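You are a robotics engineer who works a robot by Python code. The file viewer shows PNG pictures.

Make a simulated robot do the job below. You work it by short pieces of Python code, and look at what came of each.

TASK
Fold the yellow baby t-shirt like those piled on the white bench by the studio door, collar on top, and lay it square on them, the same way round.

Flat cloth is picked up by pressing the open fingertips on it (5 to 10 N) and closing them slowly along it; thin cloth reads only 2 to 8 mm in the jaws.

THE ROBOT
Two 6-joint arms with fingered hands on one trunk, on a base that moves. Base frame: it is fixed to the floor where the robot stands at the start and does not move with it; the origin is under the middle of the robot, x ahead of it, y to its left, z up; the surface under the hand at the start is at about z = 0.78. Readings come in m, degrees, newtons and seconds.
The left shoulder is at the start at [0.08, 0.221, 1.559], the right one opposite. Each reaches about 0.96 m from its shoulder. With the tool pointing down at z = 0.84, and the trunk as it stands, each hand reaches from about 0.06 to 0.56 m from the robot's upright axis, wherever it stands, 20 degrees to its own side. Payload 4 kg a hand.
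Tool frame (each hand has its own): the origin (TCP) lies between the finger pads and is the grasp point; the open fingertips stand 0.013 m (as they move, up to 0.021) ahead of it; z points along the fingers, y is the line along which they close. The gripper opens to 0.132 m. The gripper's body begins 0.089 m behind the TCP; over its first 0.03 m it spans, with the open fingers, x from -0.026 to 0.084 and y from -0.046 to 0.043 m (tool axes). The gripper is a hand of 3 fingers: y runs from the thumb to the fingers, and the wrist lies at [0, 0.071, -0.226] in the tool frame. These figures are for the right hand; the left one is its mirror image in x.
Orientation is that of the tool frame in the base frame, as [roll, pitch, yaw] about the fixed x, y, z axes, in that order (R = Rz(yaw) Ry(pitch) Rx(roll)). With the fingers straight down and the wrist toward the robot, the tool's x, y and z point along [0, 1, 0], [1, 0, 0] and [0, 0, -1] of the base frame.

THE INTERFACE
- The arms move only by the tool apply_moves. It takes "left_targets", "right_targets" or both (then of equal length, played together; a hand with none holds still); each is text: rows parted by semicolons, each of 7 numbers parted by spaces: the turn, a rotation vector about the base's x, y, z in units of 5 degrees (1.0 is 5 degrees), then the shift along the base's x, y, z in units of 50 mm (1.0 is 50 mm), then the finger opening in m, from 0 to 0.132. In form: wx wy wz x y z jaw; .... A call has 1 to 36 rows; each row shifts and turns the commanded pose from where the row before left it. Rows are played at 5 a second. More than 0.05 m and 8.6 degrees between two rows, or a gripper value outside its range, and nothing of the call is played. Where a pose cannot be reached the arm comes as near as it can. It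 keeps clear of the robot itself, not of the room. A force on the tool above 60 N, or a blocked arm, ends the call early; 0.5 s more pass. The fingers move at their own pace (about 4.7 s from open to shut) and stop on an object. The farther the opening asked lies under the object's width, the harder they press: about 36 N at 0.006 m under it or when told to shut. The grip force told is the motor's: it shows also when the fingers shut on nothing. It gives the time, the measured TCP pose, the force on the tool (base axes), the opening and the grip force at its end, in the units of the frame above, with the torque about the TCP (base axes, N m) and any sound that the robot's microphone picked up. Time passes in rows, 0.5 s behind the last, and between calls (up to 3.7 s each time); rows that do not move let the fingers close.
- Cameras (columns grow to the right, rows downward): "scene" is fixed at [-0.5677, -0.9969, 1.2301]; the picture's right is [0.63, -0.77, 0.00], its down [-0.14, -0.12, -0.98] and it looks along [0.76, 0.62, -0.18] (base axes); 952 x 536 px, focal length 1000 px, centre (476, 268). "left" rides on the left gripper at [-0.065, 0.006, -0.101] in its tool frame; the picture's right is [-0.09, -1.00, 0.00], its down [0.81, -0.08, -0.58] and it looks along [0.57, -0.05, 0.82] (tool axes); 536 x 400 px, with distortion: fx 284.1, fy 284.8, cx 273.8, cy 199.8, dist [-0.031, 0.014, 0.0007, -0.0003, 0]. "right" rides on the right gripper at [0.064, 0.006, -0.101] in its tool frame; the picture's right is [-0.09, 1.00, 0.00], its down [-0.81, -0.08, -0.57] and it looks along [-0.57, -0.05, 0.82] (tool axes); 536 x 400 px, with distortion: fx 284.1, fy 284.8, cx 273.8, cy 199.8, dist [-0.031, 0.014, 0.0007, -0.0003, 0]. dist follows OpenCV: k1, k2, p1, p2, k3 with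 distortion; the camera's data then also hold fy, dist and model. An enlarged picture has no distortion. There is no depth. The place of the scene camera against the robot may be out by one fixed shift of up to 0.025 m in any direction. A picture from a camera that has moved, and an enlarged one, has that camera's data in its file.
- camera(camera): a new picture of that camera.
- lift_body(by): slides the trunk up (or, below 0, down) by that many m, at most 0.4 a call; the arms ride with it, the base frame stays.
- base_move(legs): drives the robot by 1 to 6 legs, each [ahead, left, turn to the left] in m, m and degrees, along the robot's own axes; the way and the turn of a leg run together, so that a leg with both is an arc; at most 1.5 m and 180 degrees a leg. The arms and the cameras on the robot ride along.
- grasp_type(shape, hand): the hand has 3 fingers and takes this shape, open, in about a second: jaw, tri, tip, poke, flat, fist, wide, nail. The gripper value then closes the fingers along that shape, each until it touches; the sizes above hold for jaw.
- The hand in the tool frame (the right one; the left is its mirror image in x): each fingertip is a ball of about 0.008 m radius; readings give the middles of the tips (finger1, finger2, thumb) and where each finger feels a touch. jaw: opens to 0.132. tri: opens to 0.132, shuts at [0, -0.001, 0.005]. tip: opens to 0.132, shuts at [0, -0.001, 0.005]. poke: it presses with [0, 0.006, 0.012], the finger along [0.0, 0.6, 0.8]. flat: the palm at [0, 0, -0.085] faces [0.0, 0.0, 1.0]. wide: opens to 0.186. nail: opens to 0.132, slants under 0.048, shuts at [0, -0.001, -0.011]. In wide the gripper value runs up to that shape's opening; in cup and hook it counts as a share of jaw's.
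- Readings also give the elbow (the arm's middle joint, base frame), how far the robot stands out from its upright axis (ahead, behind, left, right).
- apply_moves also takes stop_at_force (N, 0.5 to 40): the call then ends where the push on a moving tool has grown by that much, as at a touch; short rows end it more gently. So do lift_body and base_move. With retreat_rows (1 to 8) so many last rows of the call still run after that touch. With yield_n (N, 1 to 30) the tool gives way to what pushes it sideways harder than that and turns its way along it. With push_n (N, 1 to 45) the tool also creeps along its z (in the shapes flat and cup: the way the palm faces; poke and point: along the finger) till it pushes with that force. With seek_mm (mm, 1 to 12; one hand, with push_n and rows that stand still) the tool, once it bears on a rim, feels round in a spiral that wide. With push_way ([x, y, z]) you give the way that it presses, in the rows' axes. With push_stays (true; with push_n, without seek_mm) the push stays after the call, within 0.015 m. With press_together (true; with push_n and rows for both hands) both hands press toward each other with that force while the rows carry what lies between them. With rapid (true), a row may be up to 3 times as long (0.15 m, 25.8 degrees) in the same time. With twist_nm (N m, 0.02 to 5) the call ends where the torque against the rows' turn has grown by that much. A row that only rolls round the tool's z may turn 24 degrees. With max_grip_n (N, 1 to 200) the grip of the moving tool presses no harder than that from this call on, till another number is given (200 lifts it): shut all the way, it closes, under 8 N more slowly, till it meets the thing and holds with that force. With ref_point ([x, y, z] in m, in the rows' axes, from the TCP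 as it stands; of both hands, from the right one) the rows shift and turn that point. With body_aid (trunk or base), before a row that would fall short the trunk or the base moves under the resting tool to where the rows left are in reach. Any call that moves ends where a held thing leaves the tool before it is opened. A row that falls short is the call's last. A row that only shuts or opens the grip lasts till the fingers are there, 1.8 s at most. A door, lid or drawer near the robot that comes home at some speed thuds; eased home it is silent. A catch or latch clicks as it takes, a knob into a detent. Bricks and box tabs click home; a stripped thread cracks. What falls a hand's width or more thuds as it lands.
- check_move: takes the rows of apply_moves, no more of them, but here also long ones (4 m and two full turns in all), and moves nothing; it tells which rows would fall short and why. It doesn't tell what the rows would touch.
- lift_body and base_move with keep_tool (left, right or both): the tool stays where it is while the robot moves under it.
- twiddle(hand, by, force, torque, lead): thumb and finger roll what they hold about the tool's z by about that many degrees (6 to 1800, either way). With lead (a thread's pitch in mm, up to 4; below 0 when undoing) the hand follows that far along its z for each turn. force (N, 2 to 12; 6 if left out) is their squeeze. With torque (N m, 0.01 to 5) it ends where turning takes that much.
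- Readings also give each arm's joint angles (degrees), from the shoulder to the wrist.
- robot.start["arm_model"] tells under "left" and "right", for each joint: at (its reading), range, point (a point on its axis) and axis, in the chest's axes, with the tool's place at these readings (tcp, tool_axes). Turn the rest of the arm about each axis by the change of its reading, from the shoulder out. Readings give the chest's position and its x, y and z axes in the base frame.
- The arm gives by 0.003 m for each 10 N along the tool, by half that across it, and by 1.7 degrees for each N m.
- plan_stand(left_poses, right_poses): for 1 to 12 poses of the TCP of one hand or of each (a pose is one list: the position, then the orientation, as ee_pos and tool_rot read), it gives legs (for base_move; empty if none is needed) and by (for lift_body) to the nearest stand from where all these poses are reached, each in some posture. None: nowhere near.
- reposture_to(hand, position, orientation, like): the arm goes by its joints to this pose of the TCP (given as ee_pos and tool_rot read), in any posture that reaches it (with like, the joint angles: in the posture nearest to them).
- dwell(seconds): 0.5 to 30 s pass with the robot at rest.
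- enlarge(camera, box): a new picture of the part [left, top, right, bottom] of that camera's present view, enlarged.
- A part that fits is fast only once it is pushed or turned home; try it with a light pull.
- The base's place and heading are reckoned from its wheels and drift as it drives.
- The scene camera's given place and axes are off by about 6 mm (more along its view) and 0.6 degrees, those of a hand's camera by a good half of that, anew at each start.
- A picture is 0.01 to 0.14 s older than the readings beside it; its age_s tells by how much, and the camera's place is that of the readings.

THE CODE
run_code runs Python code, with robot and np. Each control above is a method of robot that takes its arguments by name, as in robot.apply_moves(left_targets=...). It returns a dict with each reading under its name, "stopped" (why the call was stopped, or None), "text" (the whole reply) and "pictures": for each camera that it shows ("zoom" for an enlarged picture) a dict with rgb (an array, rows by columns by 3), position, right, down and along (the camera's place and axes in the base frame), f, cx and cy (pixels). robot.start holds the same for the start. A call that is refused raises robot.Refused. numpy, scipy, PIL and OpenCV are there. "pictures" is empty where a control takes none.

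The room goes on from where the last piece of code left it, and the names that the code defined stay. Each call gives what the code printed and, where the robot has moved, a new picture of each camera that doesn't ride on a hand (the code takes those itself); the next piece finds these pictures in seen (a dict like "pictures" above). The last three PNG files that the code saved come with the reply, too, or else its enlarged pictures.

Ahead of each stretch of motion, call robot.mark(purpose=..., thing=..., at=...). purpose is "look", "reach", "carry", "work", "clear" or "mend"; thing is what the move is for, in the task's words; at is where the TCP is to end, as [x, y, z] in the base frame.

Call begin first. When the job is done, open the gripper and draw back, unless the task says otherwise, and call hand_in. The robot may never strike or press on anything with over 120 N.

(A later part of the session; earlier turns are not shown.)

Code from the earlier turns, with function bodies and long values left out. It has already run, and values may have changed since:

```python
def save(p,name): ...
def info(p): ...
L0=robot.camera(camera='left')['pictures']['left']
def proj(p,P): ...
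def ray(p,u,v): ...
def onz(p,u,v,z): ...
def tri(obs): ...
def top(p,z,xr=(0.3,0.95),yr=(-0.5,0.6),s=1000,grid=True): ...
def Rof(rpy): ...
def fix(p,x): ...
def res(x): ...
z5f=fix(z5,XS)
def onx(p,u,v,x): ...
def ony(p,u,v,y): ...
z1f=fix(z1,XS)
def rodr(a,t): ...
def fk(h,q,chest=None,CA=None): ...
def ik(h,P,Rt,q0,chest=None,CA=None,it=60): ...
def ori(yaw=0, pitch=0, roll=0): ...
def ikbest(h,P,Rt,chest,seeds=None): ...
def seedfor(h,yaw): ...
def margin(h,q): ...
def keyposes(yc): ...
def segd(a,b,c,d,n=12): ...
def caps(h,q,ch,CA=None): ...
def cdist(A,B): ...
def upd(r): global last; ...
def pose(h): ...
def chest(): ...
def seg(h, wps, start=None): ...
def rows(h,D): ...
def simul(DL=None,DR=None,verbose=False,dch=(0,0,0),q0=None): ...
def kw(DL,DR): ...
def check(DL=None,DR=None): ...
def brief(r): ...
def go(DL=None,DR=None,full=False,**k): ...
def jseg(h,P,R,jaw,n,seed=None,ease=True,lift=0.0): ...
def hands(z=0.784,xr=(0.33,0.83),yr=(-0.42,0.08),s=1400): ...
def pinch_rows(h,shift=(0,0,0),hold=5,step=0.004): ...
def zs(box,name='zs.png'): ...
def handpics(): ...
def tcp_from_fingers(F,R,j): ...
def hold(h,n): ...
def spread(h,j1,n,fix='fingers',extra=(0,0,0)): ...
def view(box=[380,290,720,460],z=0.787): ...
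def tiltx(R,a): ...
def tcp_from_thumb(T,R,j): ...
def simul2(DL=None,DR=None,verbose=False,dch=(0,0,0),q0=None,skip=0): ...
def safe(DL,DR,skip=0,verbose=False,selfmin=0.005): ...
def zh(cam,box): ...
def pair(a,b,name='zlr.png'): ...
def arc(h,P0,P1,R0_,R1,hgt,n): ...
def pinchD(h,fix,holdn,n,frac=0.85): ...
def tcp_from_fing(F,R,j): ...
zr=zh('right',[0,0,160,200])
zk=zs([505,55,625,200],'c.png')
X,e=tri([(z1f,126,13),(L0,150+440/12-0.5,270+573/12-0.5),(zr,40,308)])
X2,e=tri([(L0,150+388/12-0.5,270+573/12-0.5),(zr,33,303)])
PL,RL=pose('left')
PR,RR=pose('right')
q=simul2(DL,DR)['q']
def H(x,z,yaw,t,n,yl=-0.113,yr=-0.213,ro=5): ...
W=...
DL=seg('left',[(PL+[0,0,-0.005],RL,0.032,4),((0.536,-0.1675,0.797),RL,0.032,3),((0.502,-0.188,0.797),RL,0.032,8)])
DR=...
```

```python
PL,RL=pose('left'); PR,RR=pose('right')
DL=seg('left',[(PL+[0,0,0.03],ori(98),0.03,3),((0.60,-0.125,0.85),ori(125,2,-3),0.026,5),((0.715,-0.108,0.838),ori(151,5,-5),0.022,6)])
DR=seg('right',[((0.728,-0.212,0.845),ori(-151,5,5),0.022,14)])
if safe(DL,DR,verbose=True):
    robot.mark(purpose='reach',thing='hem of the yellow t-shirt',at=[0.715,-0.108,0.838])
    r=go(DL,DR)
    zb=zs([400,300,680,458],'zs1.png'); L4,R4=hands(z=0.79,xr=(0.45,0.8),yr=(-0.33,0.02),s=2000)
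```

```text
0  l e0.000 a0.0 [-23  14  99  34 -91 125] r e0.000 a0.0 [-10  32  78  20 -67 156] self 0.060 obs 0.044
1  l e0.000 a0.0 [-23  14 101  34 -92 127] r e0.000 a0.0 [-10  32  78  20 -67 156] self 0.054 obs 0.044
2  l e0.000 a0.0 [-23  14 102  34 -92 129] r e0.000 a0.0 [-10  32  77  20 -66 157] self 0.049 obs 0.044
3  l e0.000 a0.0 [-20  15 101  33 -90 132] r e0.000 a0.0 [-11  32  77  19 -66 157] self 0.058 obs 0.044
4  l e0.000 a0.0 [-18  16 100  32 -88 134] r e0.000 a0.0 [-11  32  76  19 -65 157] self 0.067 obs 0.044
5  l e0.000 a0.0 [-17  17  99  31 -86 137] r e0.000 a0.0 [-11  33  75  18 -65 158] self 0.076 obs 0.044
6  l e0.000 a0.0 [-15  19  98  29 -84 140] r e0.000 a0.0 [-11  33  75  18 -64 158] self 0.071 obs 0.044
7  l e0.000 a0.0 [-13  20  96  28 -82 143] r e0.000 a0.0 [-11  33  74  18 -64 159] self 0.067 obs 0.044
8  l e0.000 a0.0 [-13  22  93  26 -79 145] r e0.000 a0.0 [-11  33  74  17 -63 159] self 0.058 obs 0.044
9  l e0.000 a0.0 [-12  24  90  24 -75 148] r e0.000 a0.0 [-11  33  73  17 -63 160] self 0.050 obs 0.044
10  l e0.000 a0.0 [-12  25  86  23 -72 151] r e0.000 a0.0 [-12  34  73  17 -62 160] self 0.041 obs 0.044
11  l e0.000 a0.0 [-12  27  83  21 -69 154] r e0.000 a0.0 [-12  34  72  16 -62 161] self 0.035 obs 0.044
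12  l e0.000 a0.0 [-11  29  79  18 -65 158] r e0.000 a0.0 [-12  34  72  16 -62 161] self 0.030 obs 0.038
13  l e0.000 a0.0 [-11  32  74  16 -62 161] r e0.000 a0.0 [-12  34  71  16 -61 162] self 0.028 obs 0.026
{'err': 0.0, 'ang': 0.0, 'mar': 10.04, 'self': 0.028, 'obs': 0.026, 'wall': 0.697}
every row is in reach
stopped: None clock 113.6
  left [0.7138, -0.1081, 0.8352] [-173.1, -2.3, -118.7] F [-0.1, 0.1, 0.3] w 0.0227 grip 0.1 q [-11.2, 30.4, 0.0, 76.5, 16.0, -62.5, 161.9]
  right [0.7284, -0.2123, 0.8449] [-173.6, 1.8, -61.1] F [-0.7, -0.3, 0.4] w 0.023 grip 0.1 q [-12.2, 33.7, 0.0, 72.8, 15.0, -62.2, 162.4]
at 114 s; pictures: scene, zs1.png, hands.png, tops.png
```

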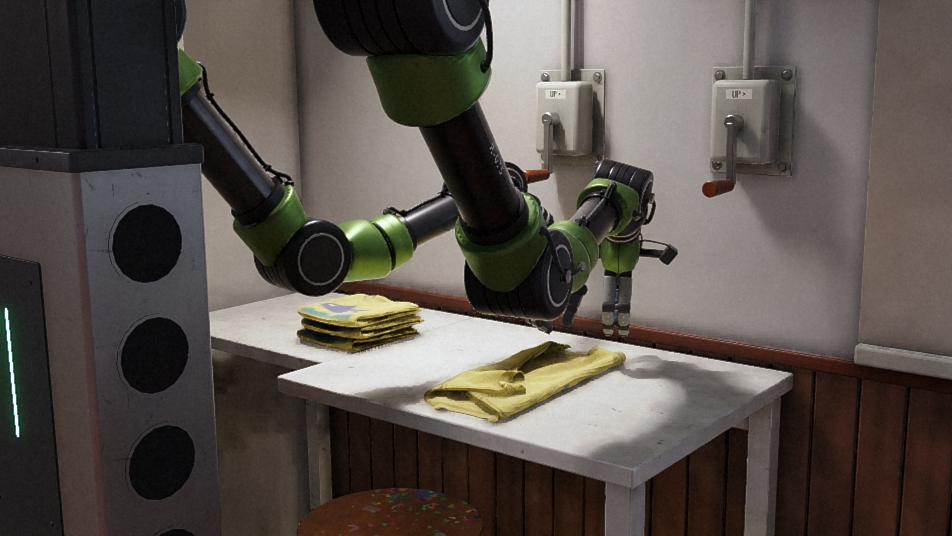

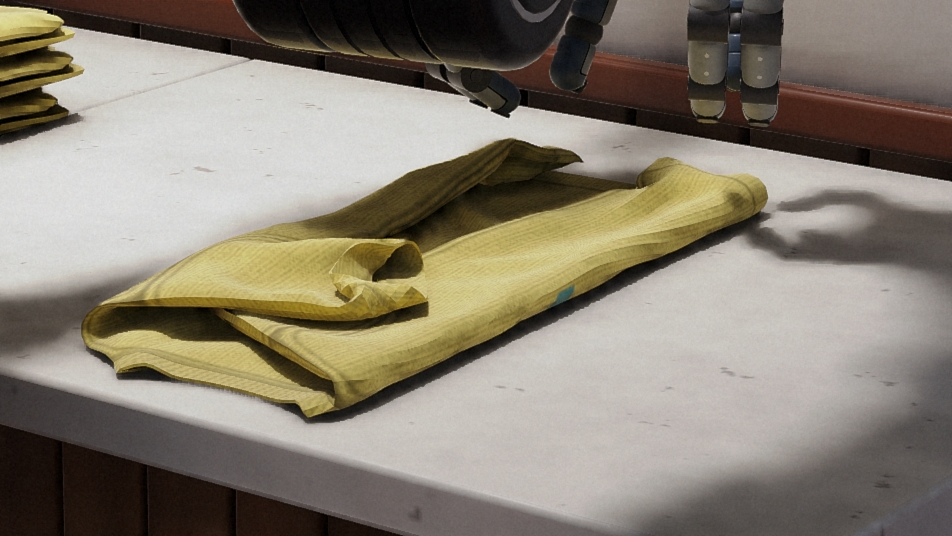

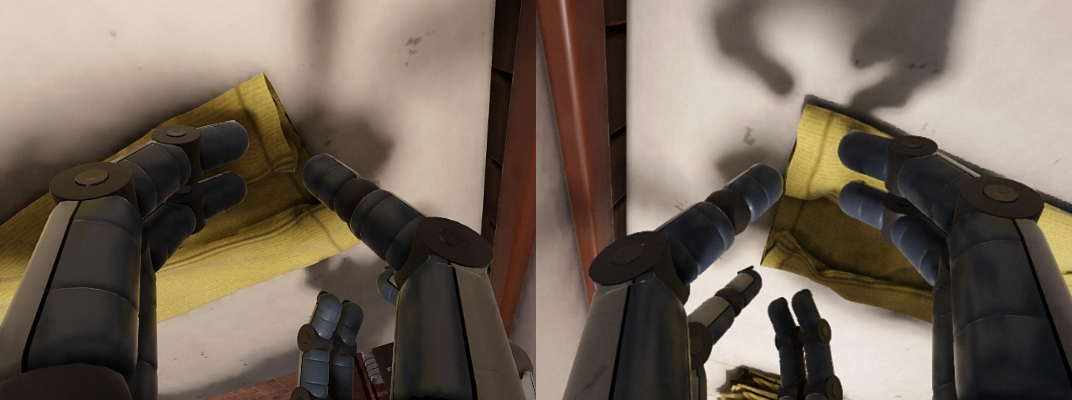

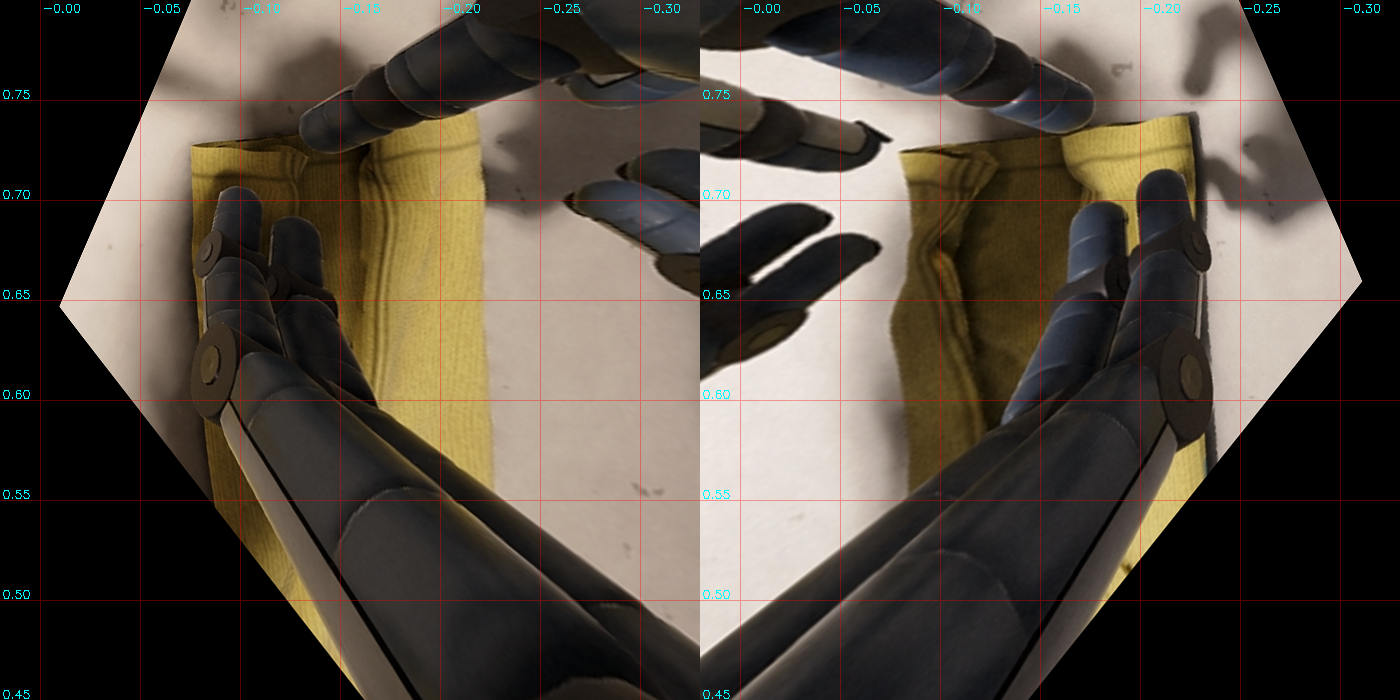

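```python
DL=seg('left',[((0.7225,-0.107,0.812),ori(152,5,-4),0.022,4)]); DR=seg('right',[((0.7325,-0.202,0.812),ori(-150,5,4),0.022,4)])
if safe(DL,DR,verbose=True):
    robot.mark(purpose='reach',thing='hem of the yellow t-shirt',at=[0.715,-0.103,0.796])
    r=go(DL,DR)
    DL=pinchD('left','fingers',7,3); DR=pinchD('right','fingers',7,3)
    r=go(DL,DR,push_n=7)
    L4,R4=handpics(); zb=zs([400,300,680,458],'zs1.png'); pair(zh('left',[170,50,390,240]),zh('right',[170,50,390,240]))
```

```text
0  l e0.000 a0.0 [-11  31  73  16 -61 161] r e0.000 a0.0 [-12  35  69  15 -60 162] self 0.026 obs 0.030
1  l e0.000 a0.0 [-11  32  72  16 -60 161] r e0.000 a0.0 [-13  35  68  15 -59 161] self 0.024 obs 0.029
2  l e0.000 a0.0 [-11  32  71  15 -59 161] r e0.000 a0.0 [-13  35  66  15 -57 161] self 0.021 obs 0.029
3  l e0.000 a0.0 [-11  32  69  15 -58 161] r e0.000 a0.0 [-13  35  65  15 -56 160] self 0.018 obs 0.029
{'err': 0.0, 'ang': 0.0, 'mar': 10.423, 'self': 0.018, 'obs': 0.029, 'wall': 0.702}
every row is in reach
stopped: None clock 114.9
  left [0.7226, -0.1069, 0.8111] [-173.7, -1.3, -118.0] F [0.1, -0.1, 0.6] w 0.0227 grip 0.1 q [-11.5, 31.4, 0.0, 71.1, 15.0, -58.3, 161.2]
  right [0.7324, -0.2014, 0.8119] [-173.6, 0.9, -60.1] F [0.0, -0.6, 0.8] w 0.023 grip 0.1 q [-13.3, 34.1, 0.0, 66.7, 15.1, -56.5, 160.5]
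stopped: None clock 118.2
  left [0.7155, -0.1042, 0.7979] [-173.6, -1.2, -118.0] F [-1.7, 0.7, 8.2] w 0.0 grip 27.8 q [-11.3, 30.1, 0.0, 70.8, 15.5, -56.7, 160.4]
  right [0.7257, -0.2053, 0.7938] [-173.5, 0.9, -60.1] F [0.1, -1.5, 5.6] w 0.0097 grip 36.4 q [-13.0, 32.7, 0.0, 65.6, 15.8, -54.2, 159.4]
at 119 s; pictures: scene, hands.png, zs1.png, zlr.png
```

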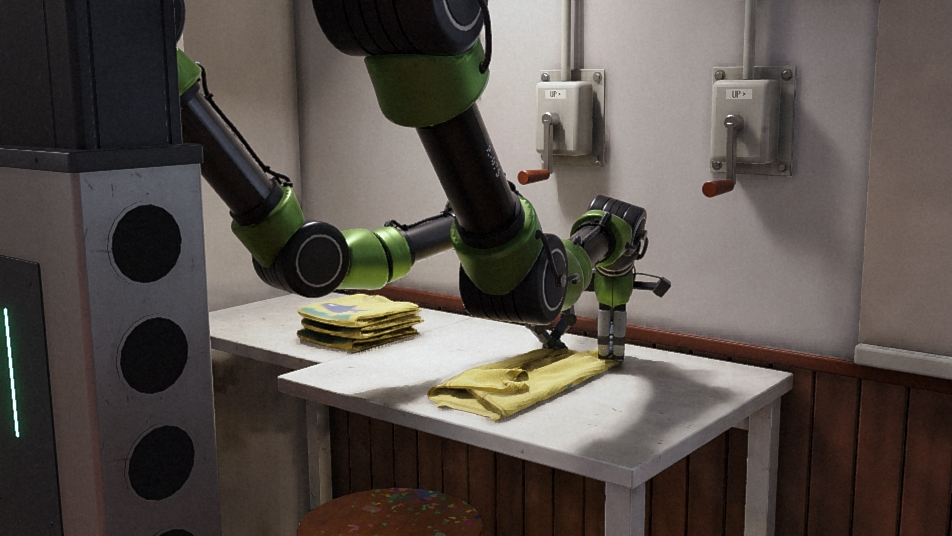

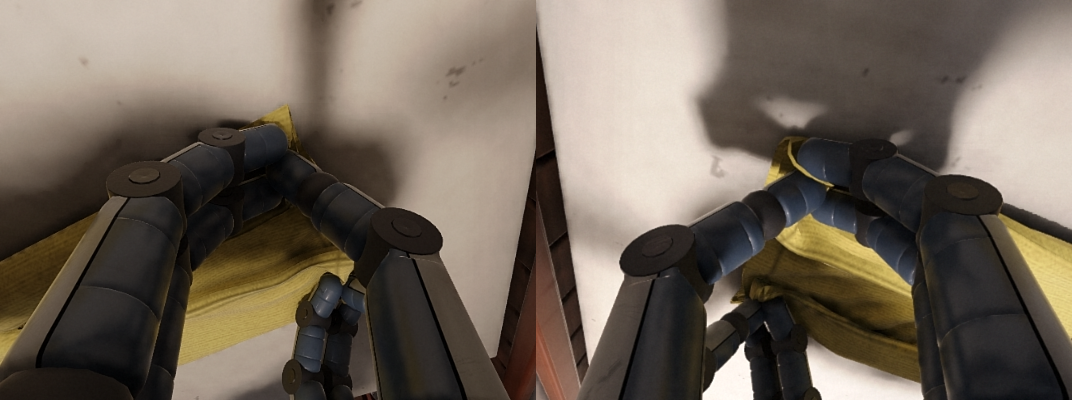

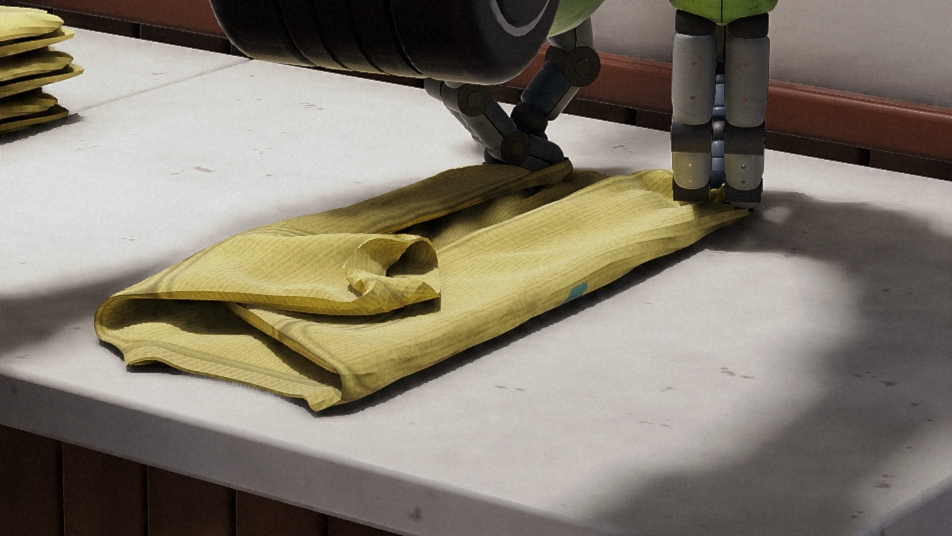

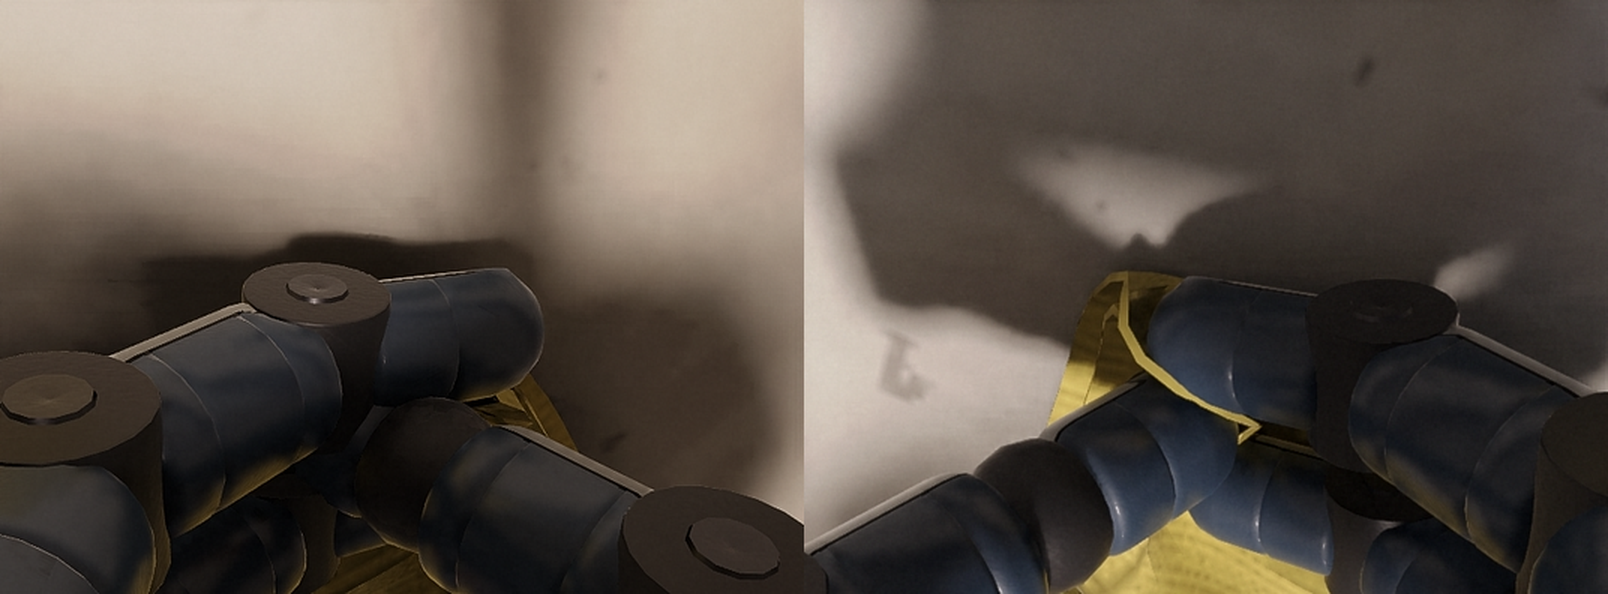

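```python
PL,RL=pose('left'); PR,RR=pose('right')
DL=seg('left',[(PL+[0,0,0.012],RL,0.012,3),(PL+[0,0,0.018],RL,0.024,3),((0.703,-0.106,0.823),ori(152,0,-3),0.03,4)])
DR=seg('right',[(PR+[0.003,0,0.006],RR,0.018,3),(PR+[0.003,0,0.02],RR,0.028,3),((0.711,-0.202,0.823),ori(-150,0,3),0.03,4)])
if safe(DL,DR,verbose=True):
    robot.mark(purpose='mend',thing='missed pinch on the hem of the yellow t-shirt',at=[0.703,-0.106,0.823])
    r=go(DL,DR)
    zb=zs([400,300,680,458],'zs1.png'); L4,R4=hands(z=0.79,xr=(0.45,0.8),yr=(-0.33,0.02),s=2000)
```

```text
0  l e0.000 a0.0 [-11  31  69  15 -57 160] r e0.000 a0.0 [-13  34  64  16 -54 159] self 0.025 obs 0.041
1  l e0.000 a0.0 [-11  31  70  15 -57 161] r e0.000 a0.0 [-13  34  64  16 -54 159] self 0.025 obs 0.039
2  l e0.000 a0.0 [-11  31  71  15 -58 161] r e0.000 a0.0 [-13  34  64  16 -54 159] self 0.025 obs 0.037
3  l e0.000 a0.0 [-11  31  71  15 -58 161] r e0.000 a0.0 [-13  34  64  16 -55 159] self 0.025 obs 0.036
4  l e0.000 a0.0 [-11  31  71  15 -58 161] r e0.000 a0.0 [-13  34  65  16 -55 160] self 0.025 obs 0.036
5  l e0.000 a0.0 [-11  31  71  15 -59 161] r e0.000 a0.0 [-13  34  66  16 -56 160] self 0.025 obs 0.035
6  l e0.000 a0.0 [-11  32  71  15 -60 162] r e0.000 a0.0 [-13  35  66  15 -58 161] self 0.023 obs 0.032
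7  l e0.000 a0.0 [-11  32  71  15 -62 162] r e0.000 a0.0 [-13  35  66  15 -60 161] self 0.022 obs 0.029
8  l e0.000 a0.0 [-12  33  71  14 -63 163] r e0.000 a0.0 [-13  35  67  15 -61 162] self 0.020 obs 0.026
9  l e0.000 a0.0 [-12  33  71  14 -65 163] r e0.000 a0.0 [-13  35  67  14 -63 162] self 0.018 obs 0.023
{'err': 0.0, 'ang': 0.001, 'mar': 8.824, 'self': 0.018, 'obs': 0.023, 'wall': 0.7}
every row is in reach
stopped: None clock 121.6
  left [0.7036, -0.1055, 0.8187] [-178.6, -2.4, -117.9] F [0.4, 0.2, 0.0] w 0.032 grip 0.1 q [-11.8, 31.8, 0.0, 72.9, 13.6, -65.2, 163.5]
  right [0.7118, -0.2014, 0.8199] [-178.4, 2.7, -60.2] F [0.4, 0.1, 0.2] w 0.0292 grip 0.1 q [-13.6, 34.2, 0.0, 69.0, 14.0, -63.6, 163.2]
at 122 s; pictures: scene, zs1.png, hands.png, tops.png
```

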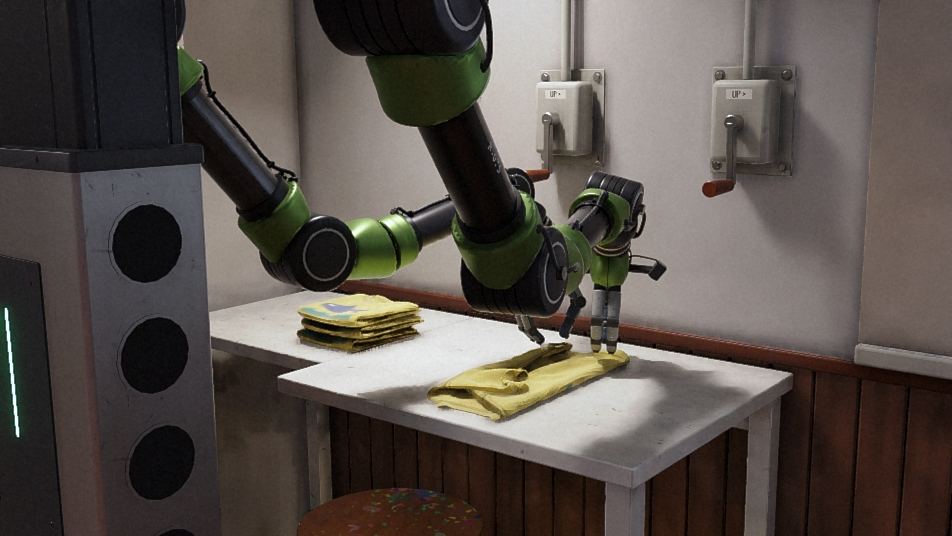

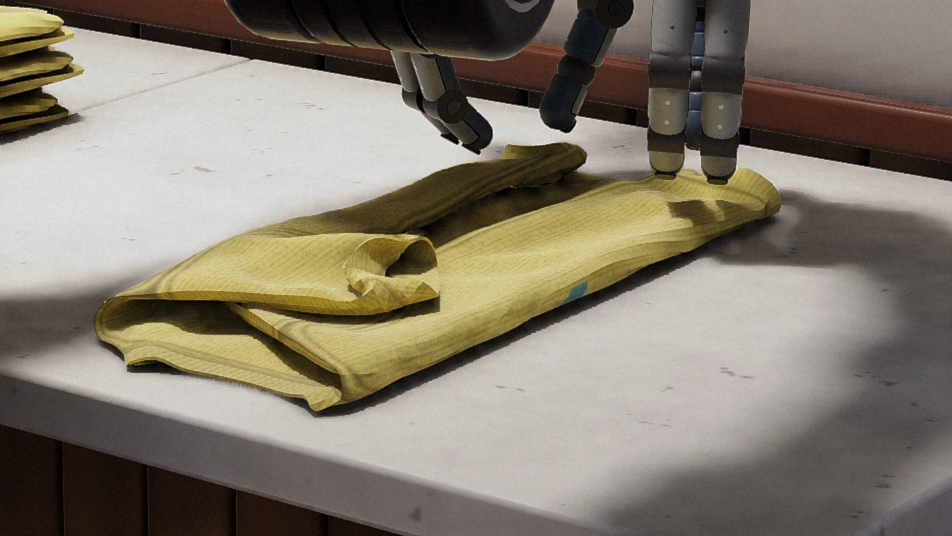

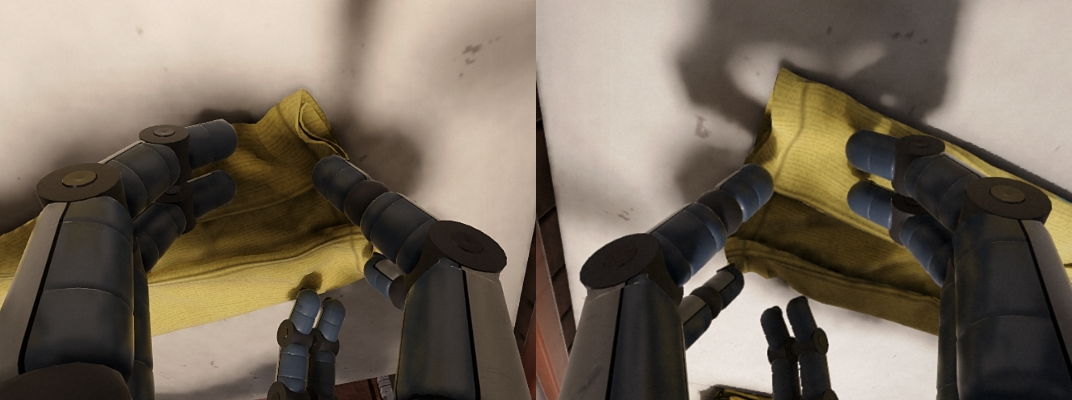

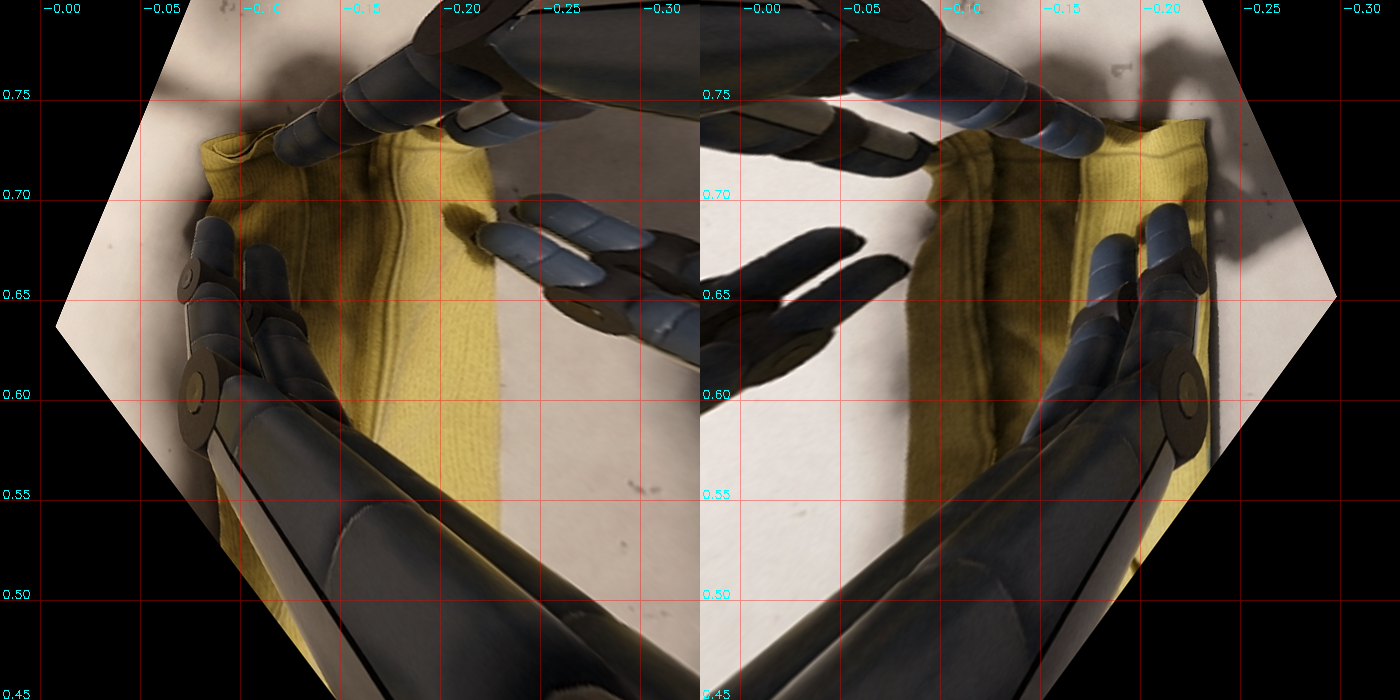

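```python
DL=seg('left',[((0.703,-0.110,0.812),ori(156,0,-2),0.032,2)]); DR=seg('right',[((0.709,-0.207,0.812),ori(-153,0,2),0.032,2)])
if safe(DL,DR,verbose=True):
    robot.mark(purpose='reach',thing='hem of the yellow t-shirt',at=[0.69,-0.105,0.796])
    r=go(DL,DR)
    DL=pinchD('left','fingers',8,7,frac=0.7); DR=pinchD('right','fingers',8,7,frac=0.7)
    r=go(DL,DR,push_n=8)
    L4,R4=handpics(); zb=zs([520,310,660,389],'zs1.png'); pair(zh('left',[170,50,390,240]),zh('right',[170,50,390,240]))
```

```text
0  l e0.000 a0.0 [-12  33  71  12 -64 166] r e0.000 a0.0 [-14  35  67  13 -62 164] self 0.017 obs 0.027
1  l e0.000 a0.0 [-13  33  70  10 -63 168] r e0.000 a0.0 [-14  34  67  11 -62 166] self 0.016 obs 0.029
{'err': 0.0, 'ang': 0.0, 'mar': 3.675, 'self': 0.016, 'obs': 0.027, 'wall': 0.698}
every row is in reach
stopped: None clock 122.7
  left [0.7032, -0.1103, 0.812] [-179.3, -1.8, -114.0] F [0.2, -0.1, 0.7] w 0.0302 grip 0.0 q [-13.1, 31.9, 0.0, 71.8, 9.4, -63.8, 168.5]
  right [0.7089, -0.2071, 0.812] [-179.2, 1.7, -62.8] F [0.1, 0.9, 0.5] w 0.031 grip 0.1 q [-13.9, 33.5, 0.0, 69.0, 11.2, -62.9, 165.8]
stopped: None clock 126.4
  left [0.6941, -0.1067, 0.7941] [-179.0, -2.0, -114.1] F [2.3, -1.5, 9.1] w 0.0115 grip 36.3 q [-12.8, 29.9, 0.0, 71.9, 10.1, -61.8, 167.8]
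  right [0.6995, -0.2114, 0.7929] [-178.9, 1.7, -62.8] F [2.5, 1.4, 7.9] w 0.0184 grip 36.3 q [-13.6, 31.4, 0.0, 69.1, 11.6, -60.9, 165.0]
at 126 s; pictures: scene, hands.png, zs1.png, zlr.png
```

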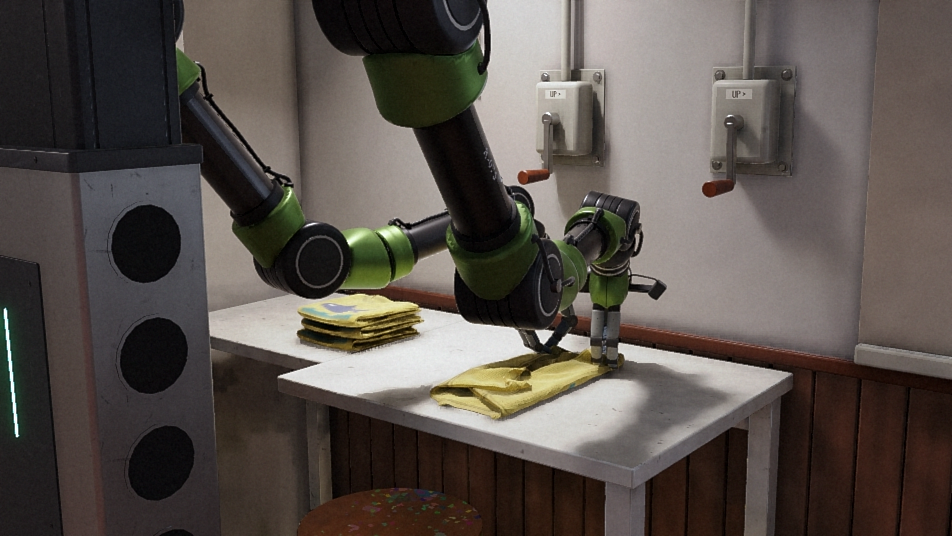

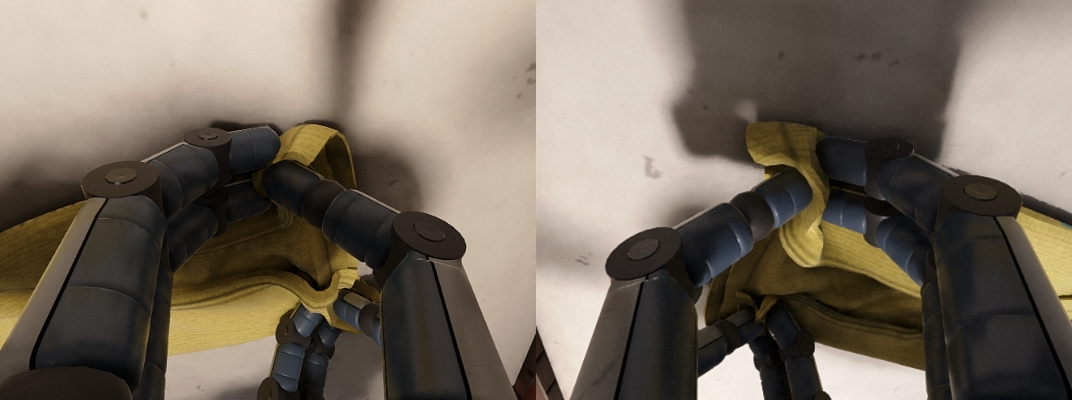

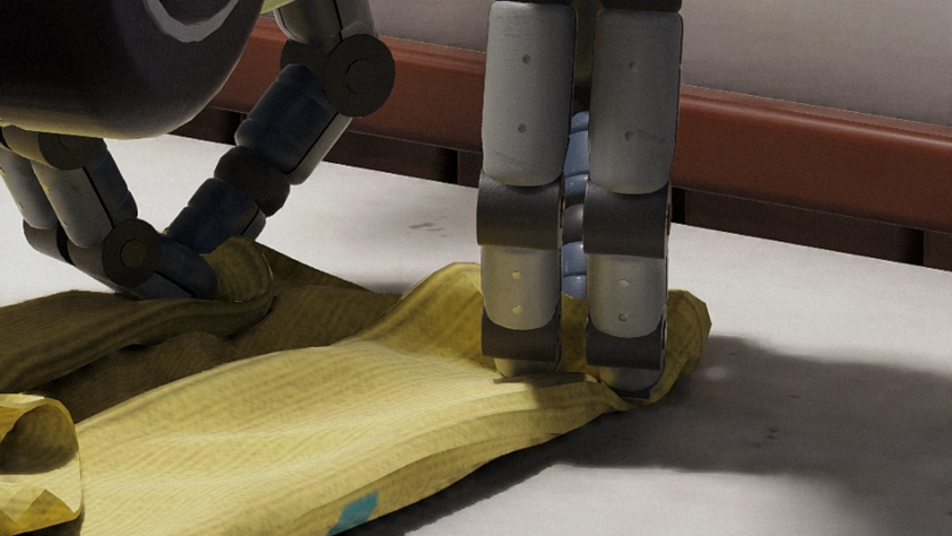

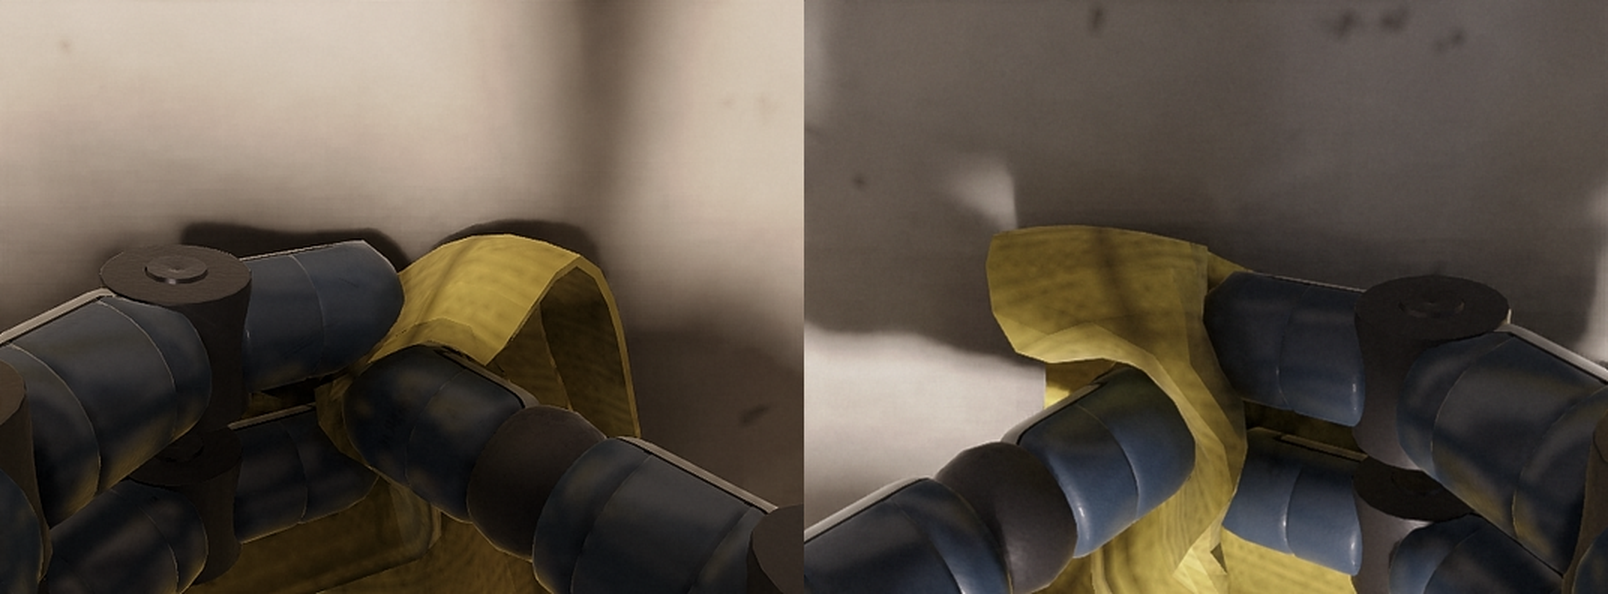

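```python
def H(x,z,yaw,t,n,dy=0,ro=3): return ((x,-0.1067+dy,z),ori(yaw+1.5,t,-ro),0,n),((x+0.003,-0.2114+dy,z),ori(-yaw+1.5,t,ro),0,n)
W=[H(0.684,0.825,153,1,4),H(0.64,0.863,151,6,5,-0.003)]
DL=seg('left',[w[0] for w in W]); DR=seg('right',[w[1] for w in W])
if safe(DL,DR):
    robot.mark(purpose='work',thing='fold the yellow t-shirt in half, hem to collar',at=[0.46,-0.222,0.822])
    r=go(DL,DR)
    L4,R4=handpics(); zb=zs([400,280,700,449],'zs1.png')
```

```text
{'err': 0.0, 'ang': 0.0, 'mar': 4.409, 'self': 0.025, 'obs': 0.044, 'wall': 0.682}
every row is in reach
stopped: None clock 128.8
  left [0.6387, -0.109, 0.8588] [-174.0, 0.0, -117.1] F [0.5, -0.1, 0.6] w 0.0097 grip 36.2 q [-14.4, 20.5, 0.0, 96.6, 9.6, -71.9, 168.0]
  right [0.642, -0.215, 0.8583] [-173.6, -0.2, -59.7] F [0.1, 0.1, 0.4] w 0.0148 grip 36.4 q [-14.6, 21.1, 0.0, 95.5, 11.8, -71.5, 165.1]
at 129 s; pictures: scene, hands.png, zs1.png
```

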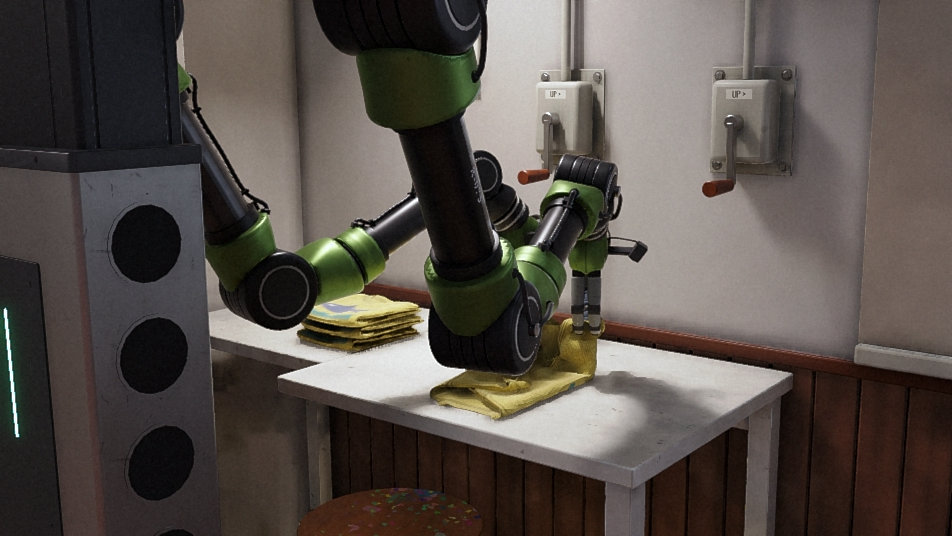

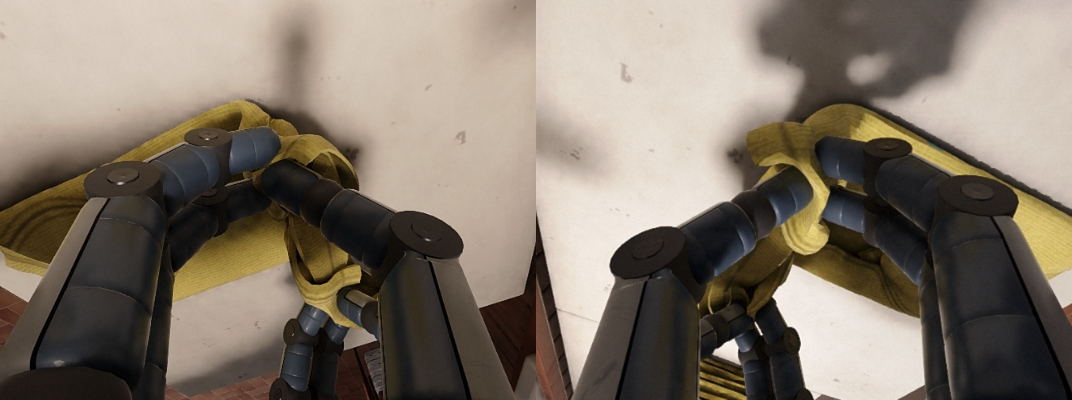

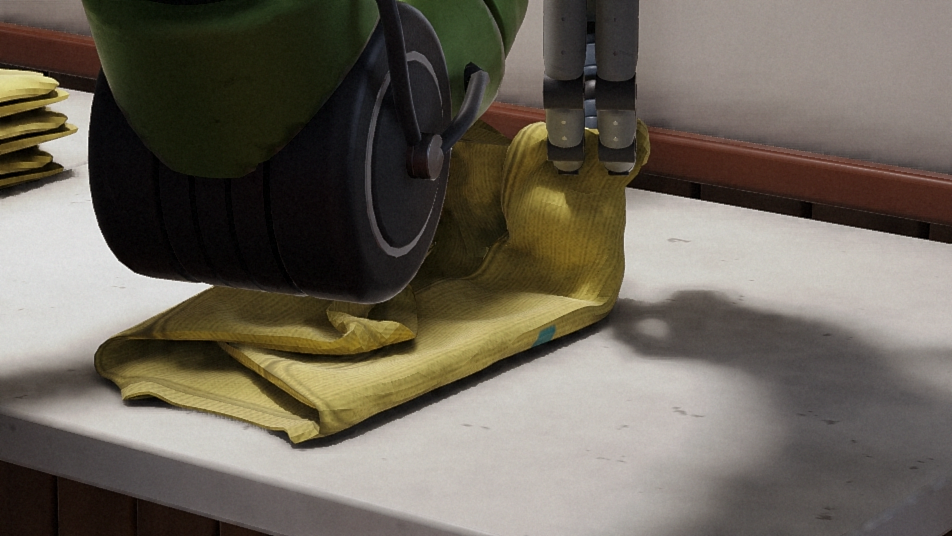

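```python
print('collar',onz(zb,123,400,0.784).round(3),onz(zb,295,443,0.784).round(3),'wave',onz(zb,545,335,0.79).round(3))
W=[H(0.57,0.878,148,13,5,-0.008),H(0.515,0.862,145,20,4,-0.012),H(0.483,0.84,143,25,3,-0.014)]
DL=seg('left',[w[0] for w in W]); DR=seg('right',[w[1] for w in W])
if safe(DL,DR):
    r=go(DL,DR)
    zb=zs([400,280,700,449],'zs1.png'); L4,R4=hands(z=0.795,xr=(0.33,0.68),yr=(-0.34,0.01),s=2000)
```

```text
collar [ 0.398 -0.136  0.784] [ 0.399 -0.227  0.784] wave [ 0.568 -0.236  0.79 ]
{'err': 0.0, 'ang': 0.001, 'mar': 4.25, 'self': 0.026, 'obs': 0.089, 'wall': 0.59}
every row is in reach
stopped: None clock 131.9
  left [0.4829, -0.1204, 0.84] [-157.3, 12.0, -122.7] F [0.9, 0.0, 1.0] w 0.0094 grip 35.9 q [-26.1, -12.9, 0.0, 125.8, 0.6, -49.4, 165.9]
  right [0.486, -0.2253, 0.8404] [-158.4, -12.9, -54.7] F [0.6, -0.7, 1.1] w 0.014 grip 36.2 q [-22.6, -12.9, 0.0, 126.2, 6.5, -51.2, 158.6]
at 133 s; pictures: scene, zs1.png, hands.png, tops.png
```

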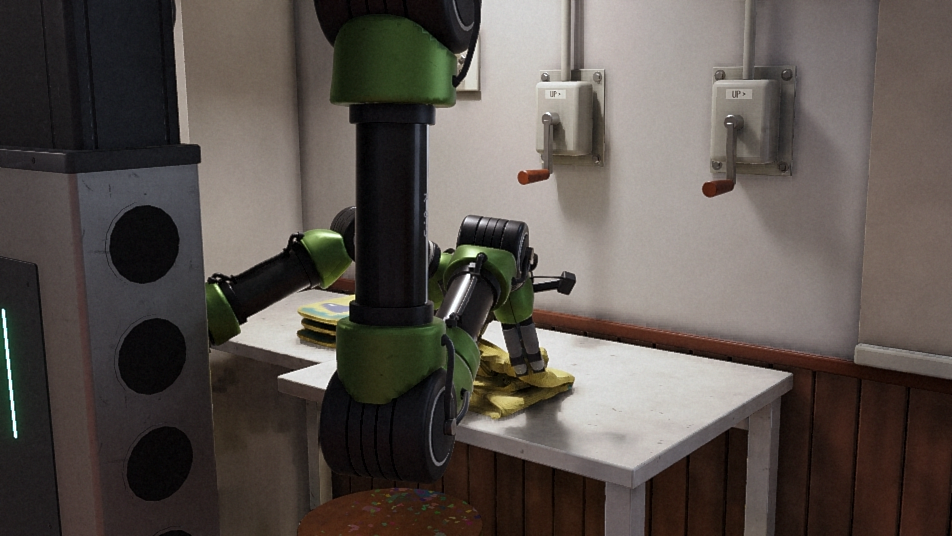

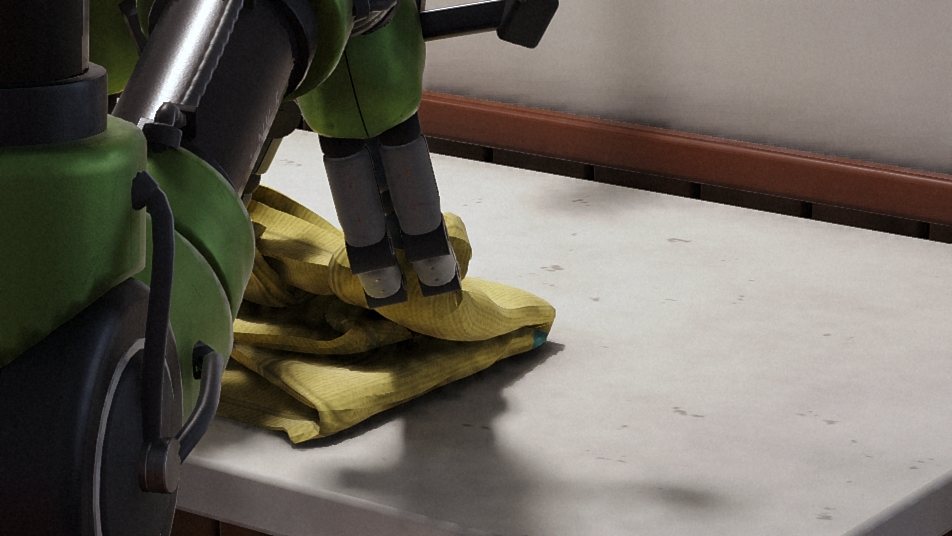

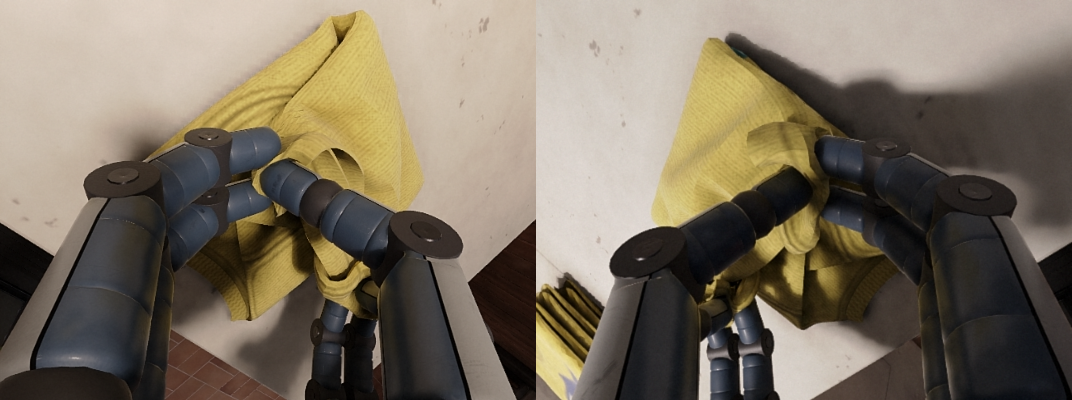

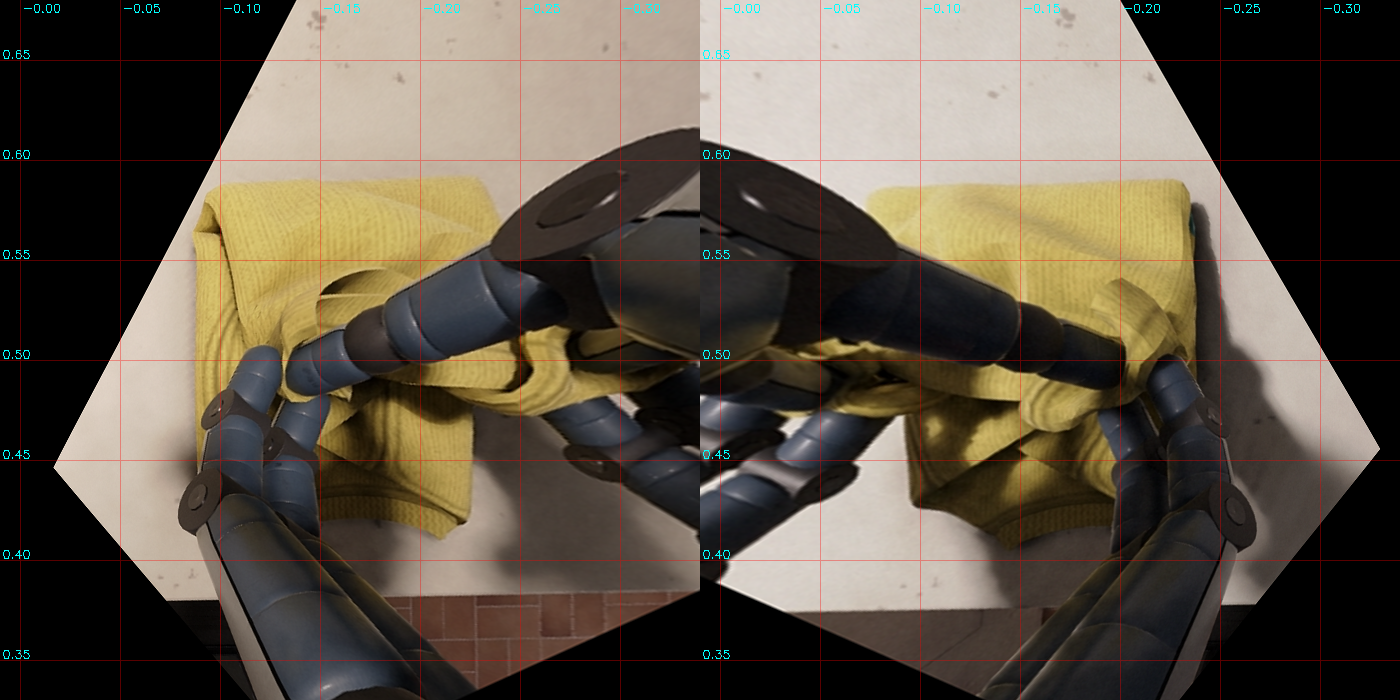

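```python
W=[H(0.465,0.832,142,28,2,-0.009),H(0.451,0.825,141,30,2,-0.006)]
DL=seg('left',[w[0] for w in W]); DR=seg('right',[w[1] for w in W])
DL2=seg('left',[(DL[-1][0]-0.008*DL[-1][1][:,1]+[-0.006,0,0.002],DL[-1][1],0.034,7)],start=DL[-1]); DR2=seg('right',[(DR[-1][0]-0.008*DR[-1][1][:,1]+[-0.006,0,0.002],DR[-1][1],0.036,7)],start=DR[-1])
if safe(DL+DL2,DR+DR2):
    r=go(DL,DR)
    L4,R4=hands(z=0.795,xr=(0.33,0.68),yr=(-0.34,0.01),s=2000)
```

```text
{'err': 0.0, 'ang': 0.001, 'mar': 4.226, 'self': 0.016, 'obs': 0.264, 'wall': 0.377}
every row is in reach
stopped: None clock 135.2
  left [0.451, -0.1129, 0.8255] [-154.0, 15.0, -123.3] F [0.6, 0.0, 0.7] w 0.0094 grip 36.0 q [-28.7, -20.8, 0.0, 127.5, -2.8, -39.8, 166.6]
  right [0.4534, -0.2177, 0.8254] [-154.3, -16.7, -53.8] F [0.7, -0.7, 0.9] w 0.014 grip 36.1 q [-27.9, -20.5, 0.0, 127.3, 1.2, -40.0, 160.5]
at 135 s; pictures: scene, hands.png, tops.png
```

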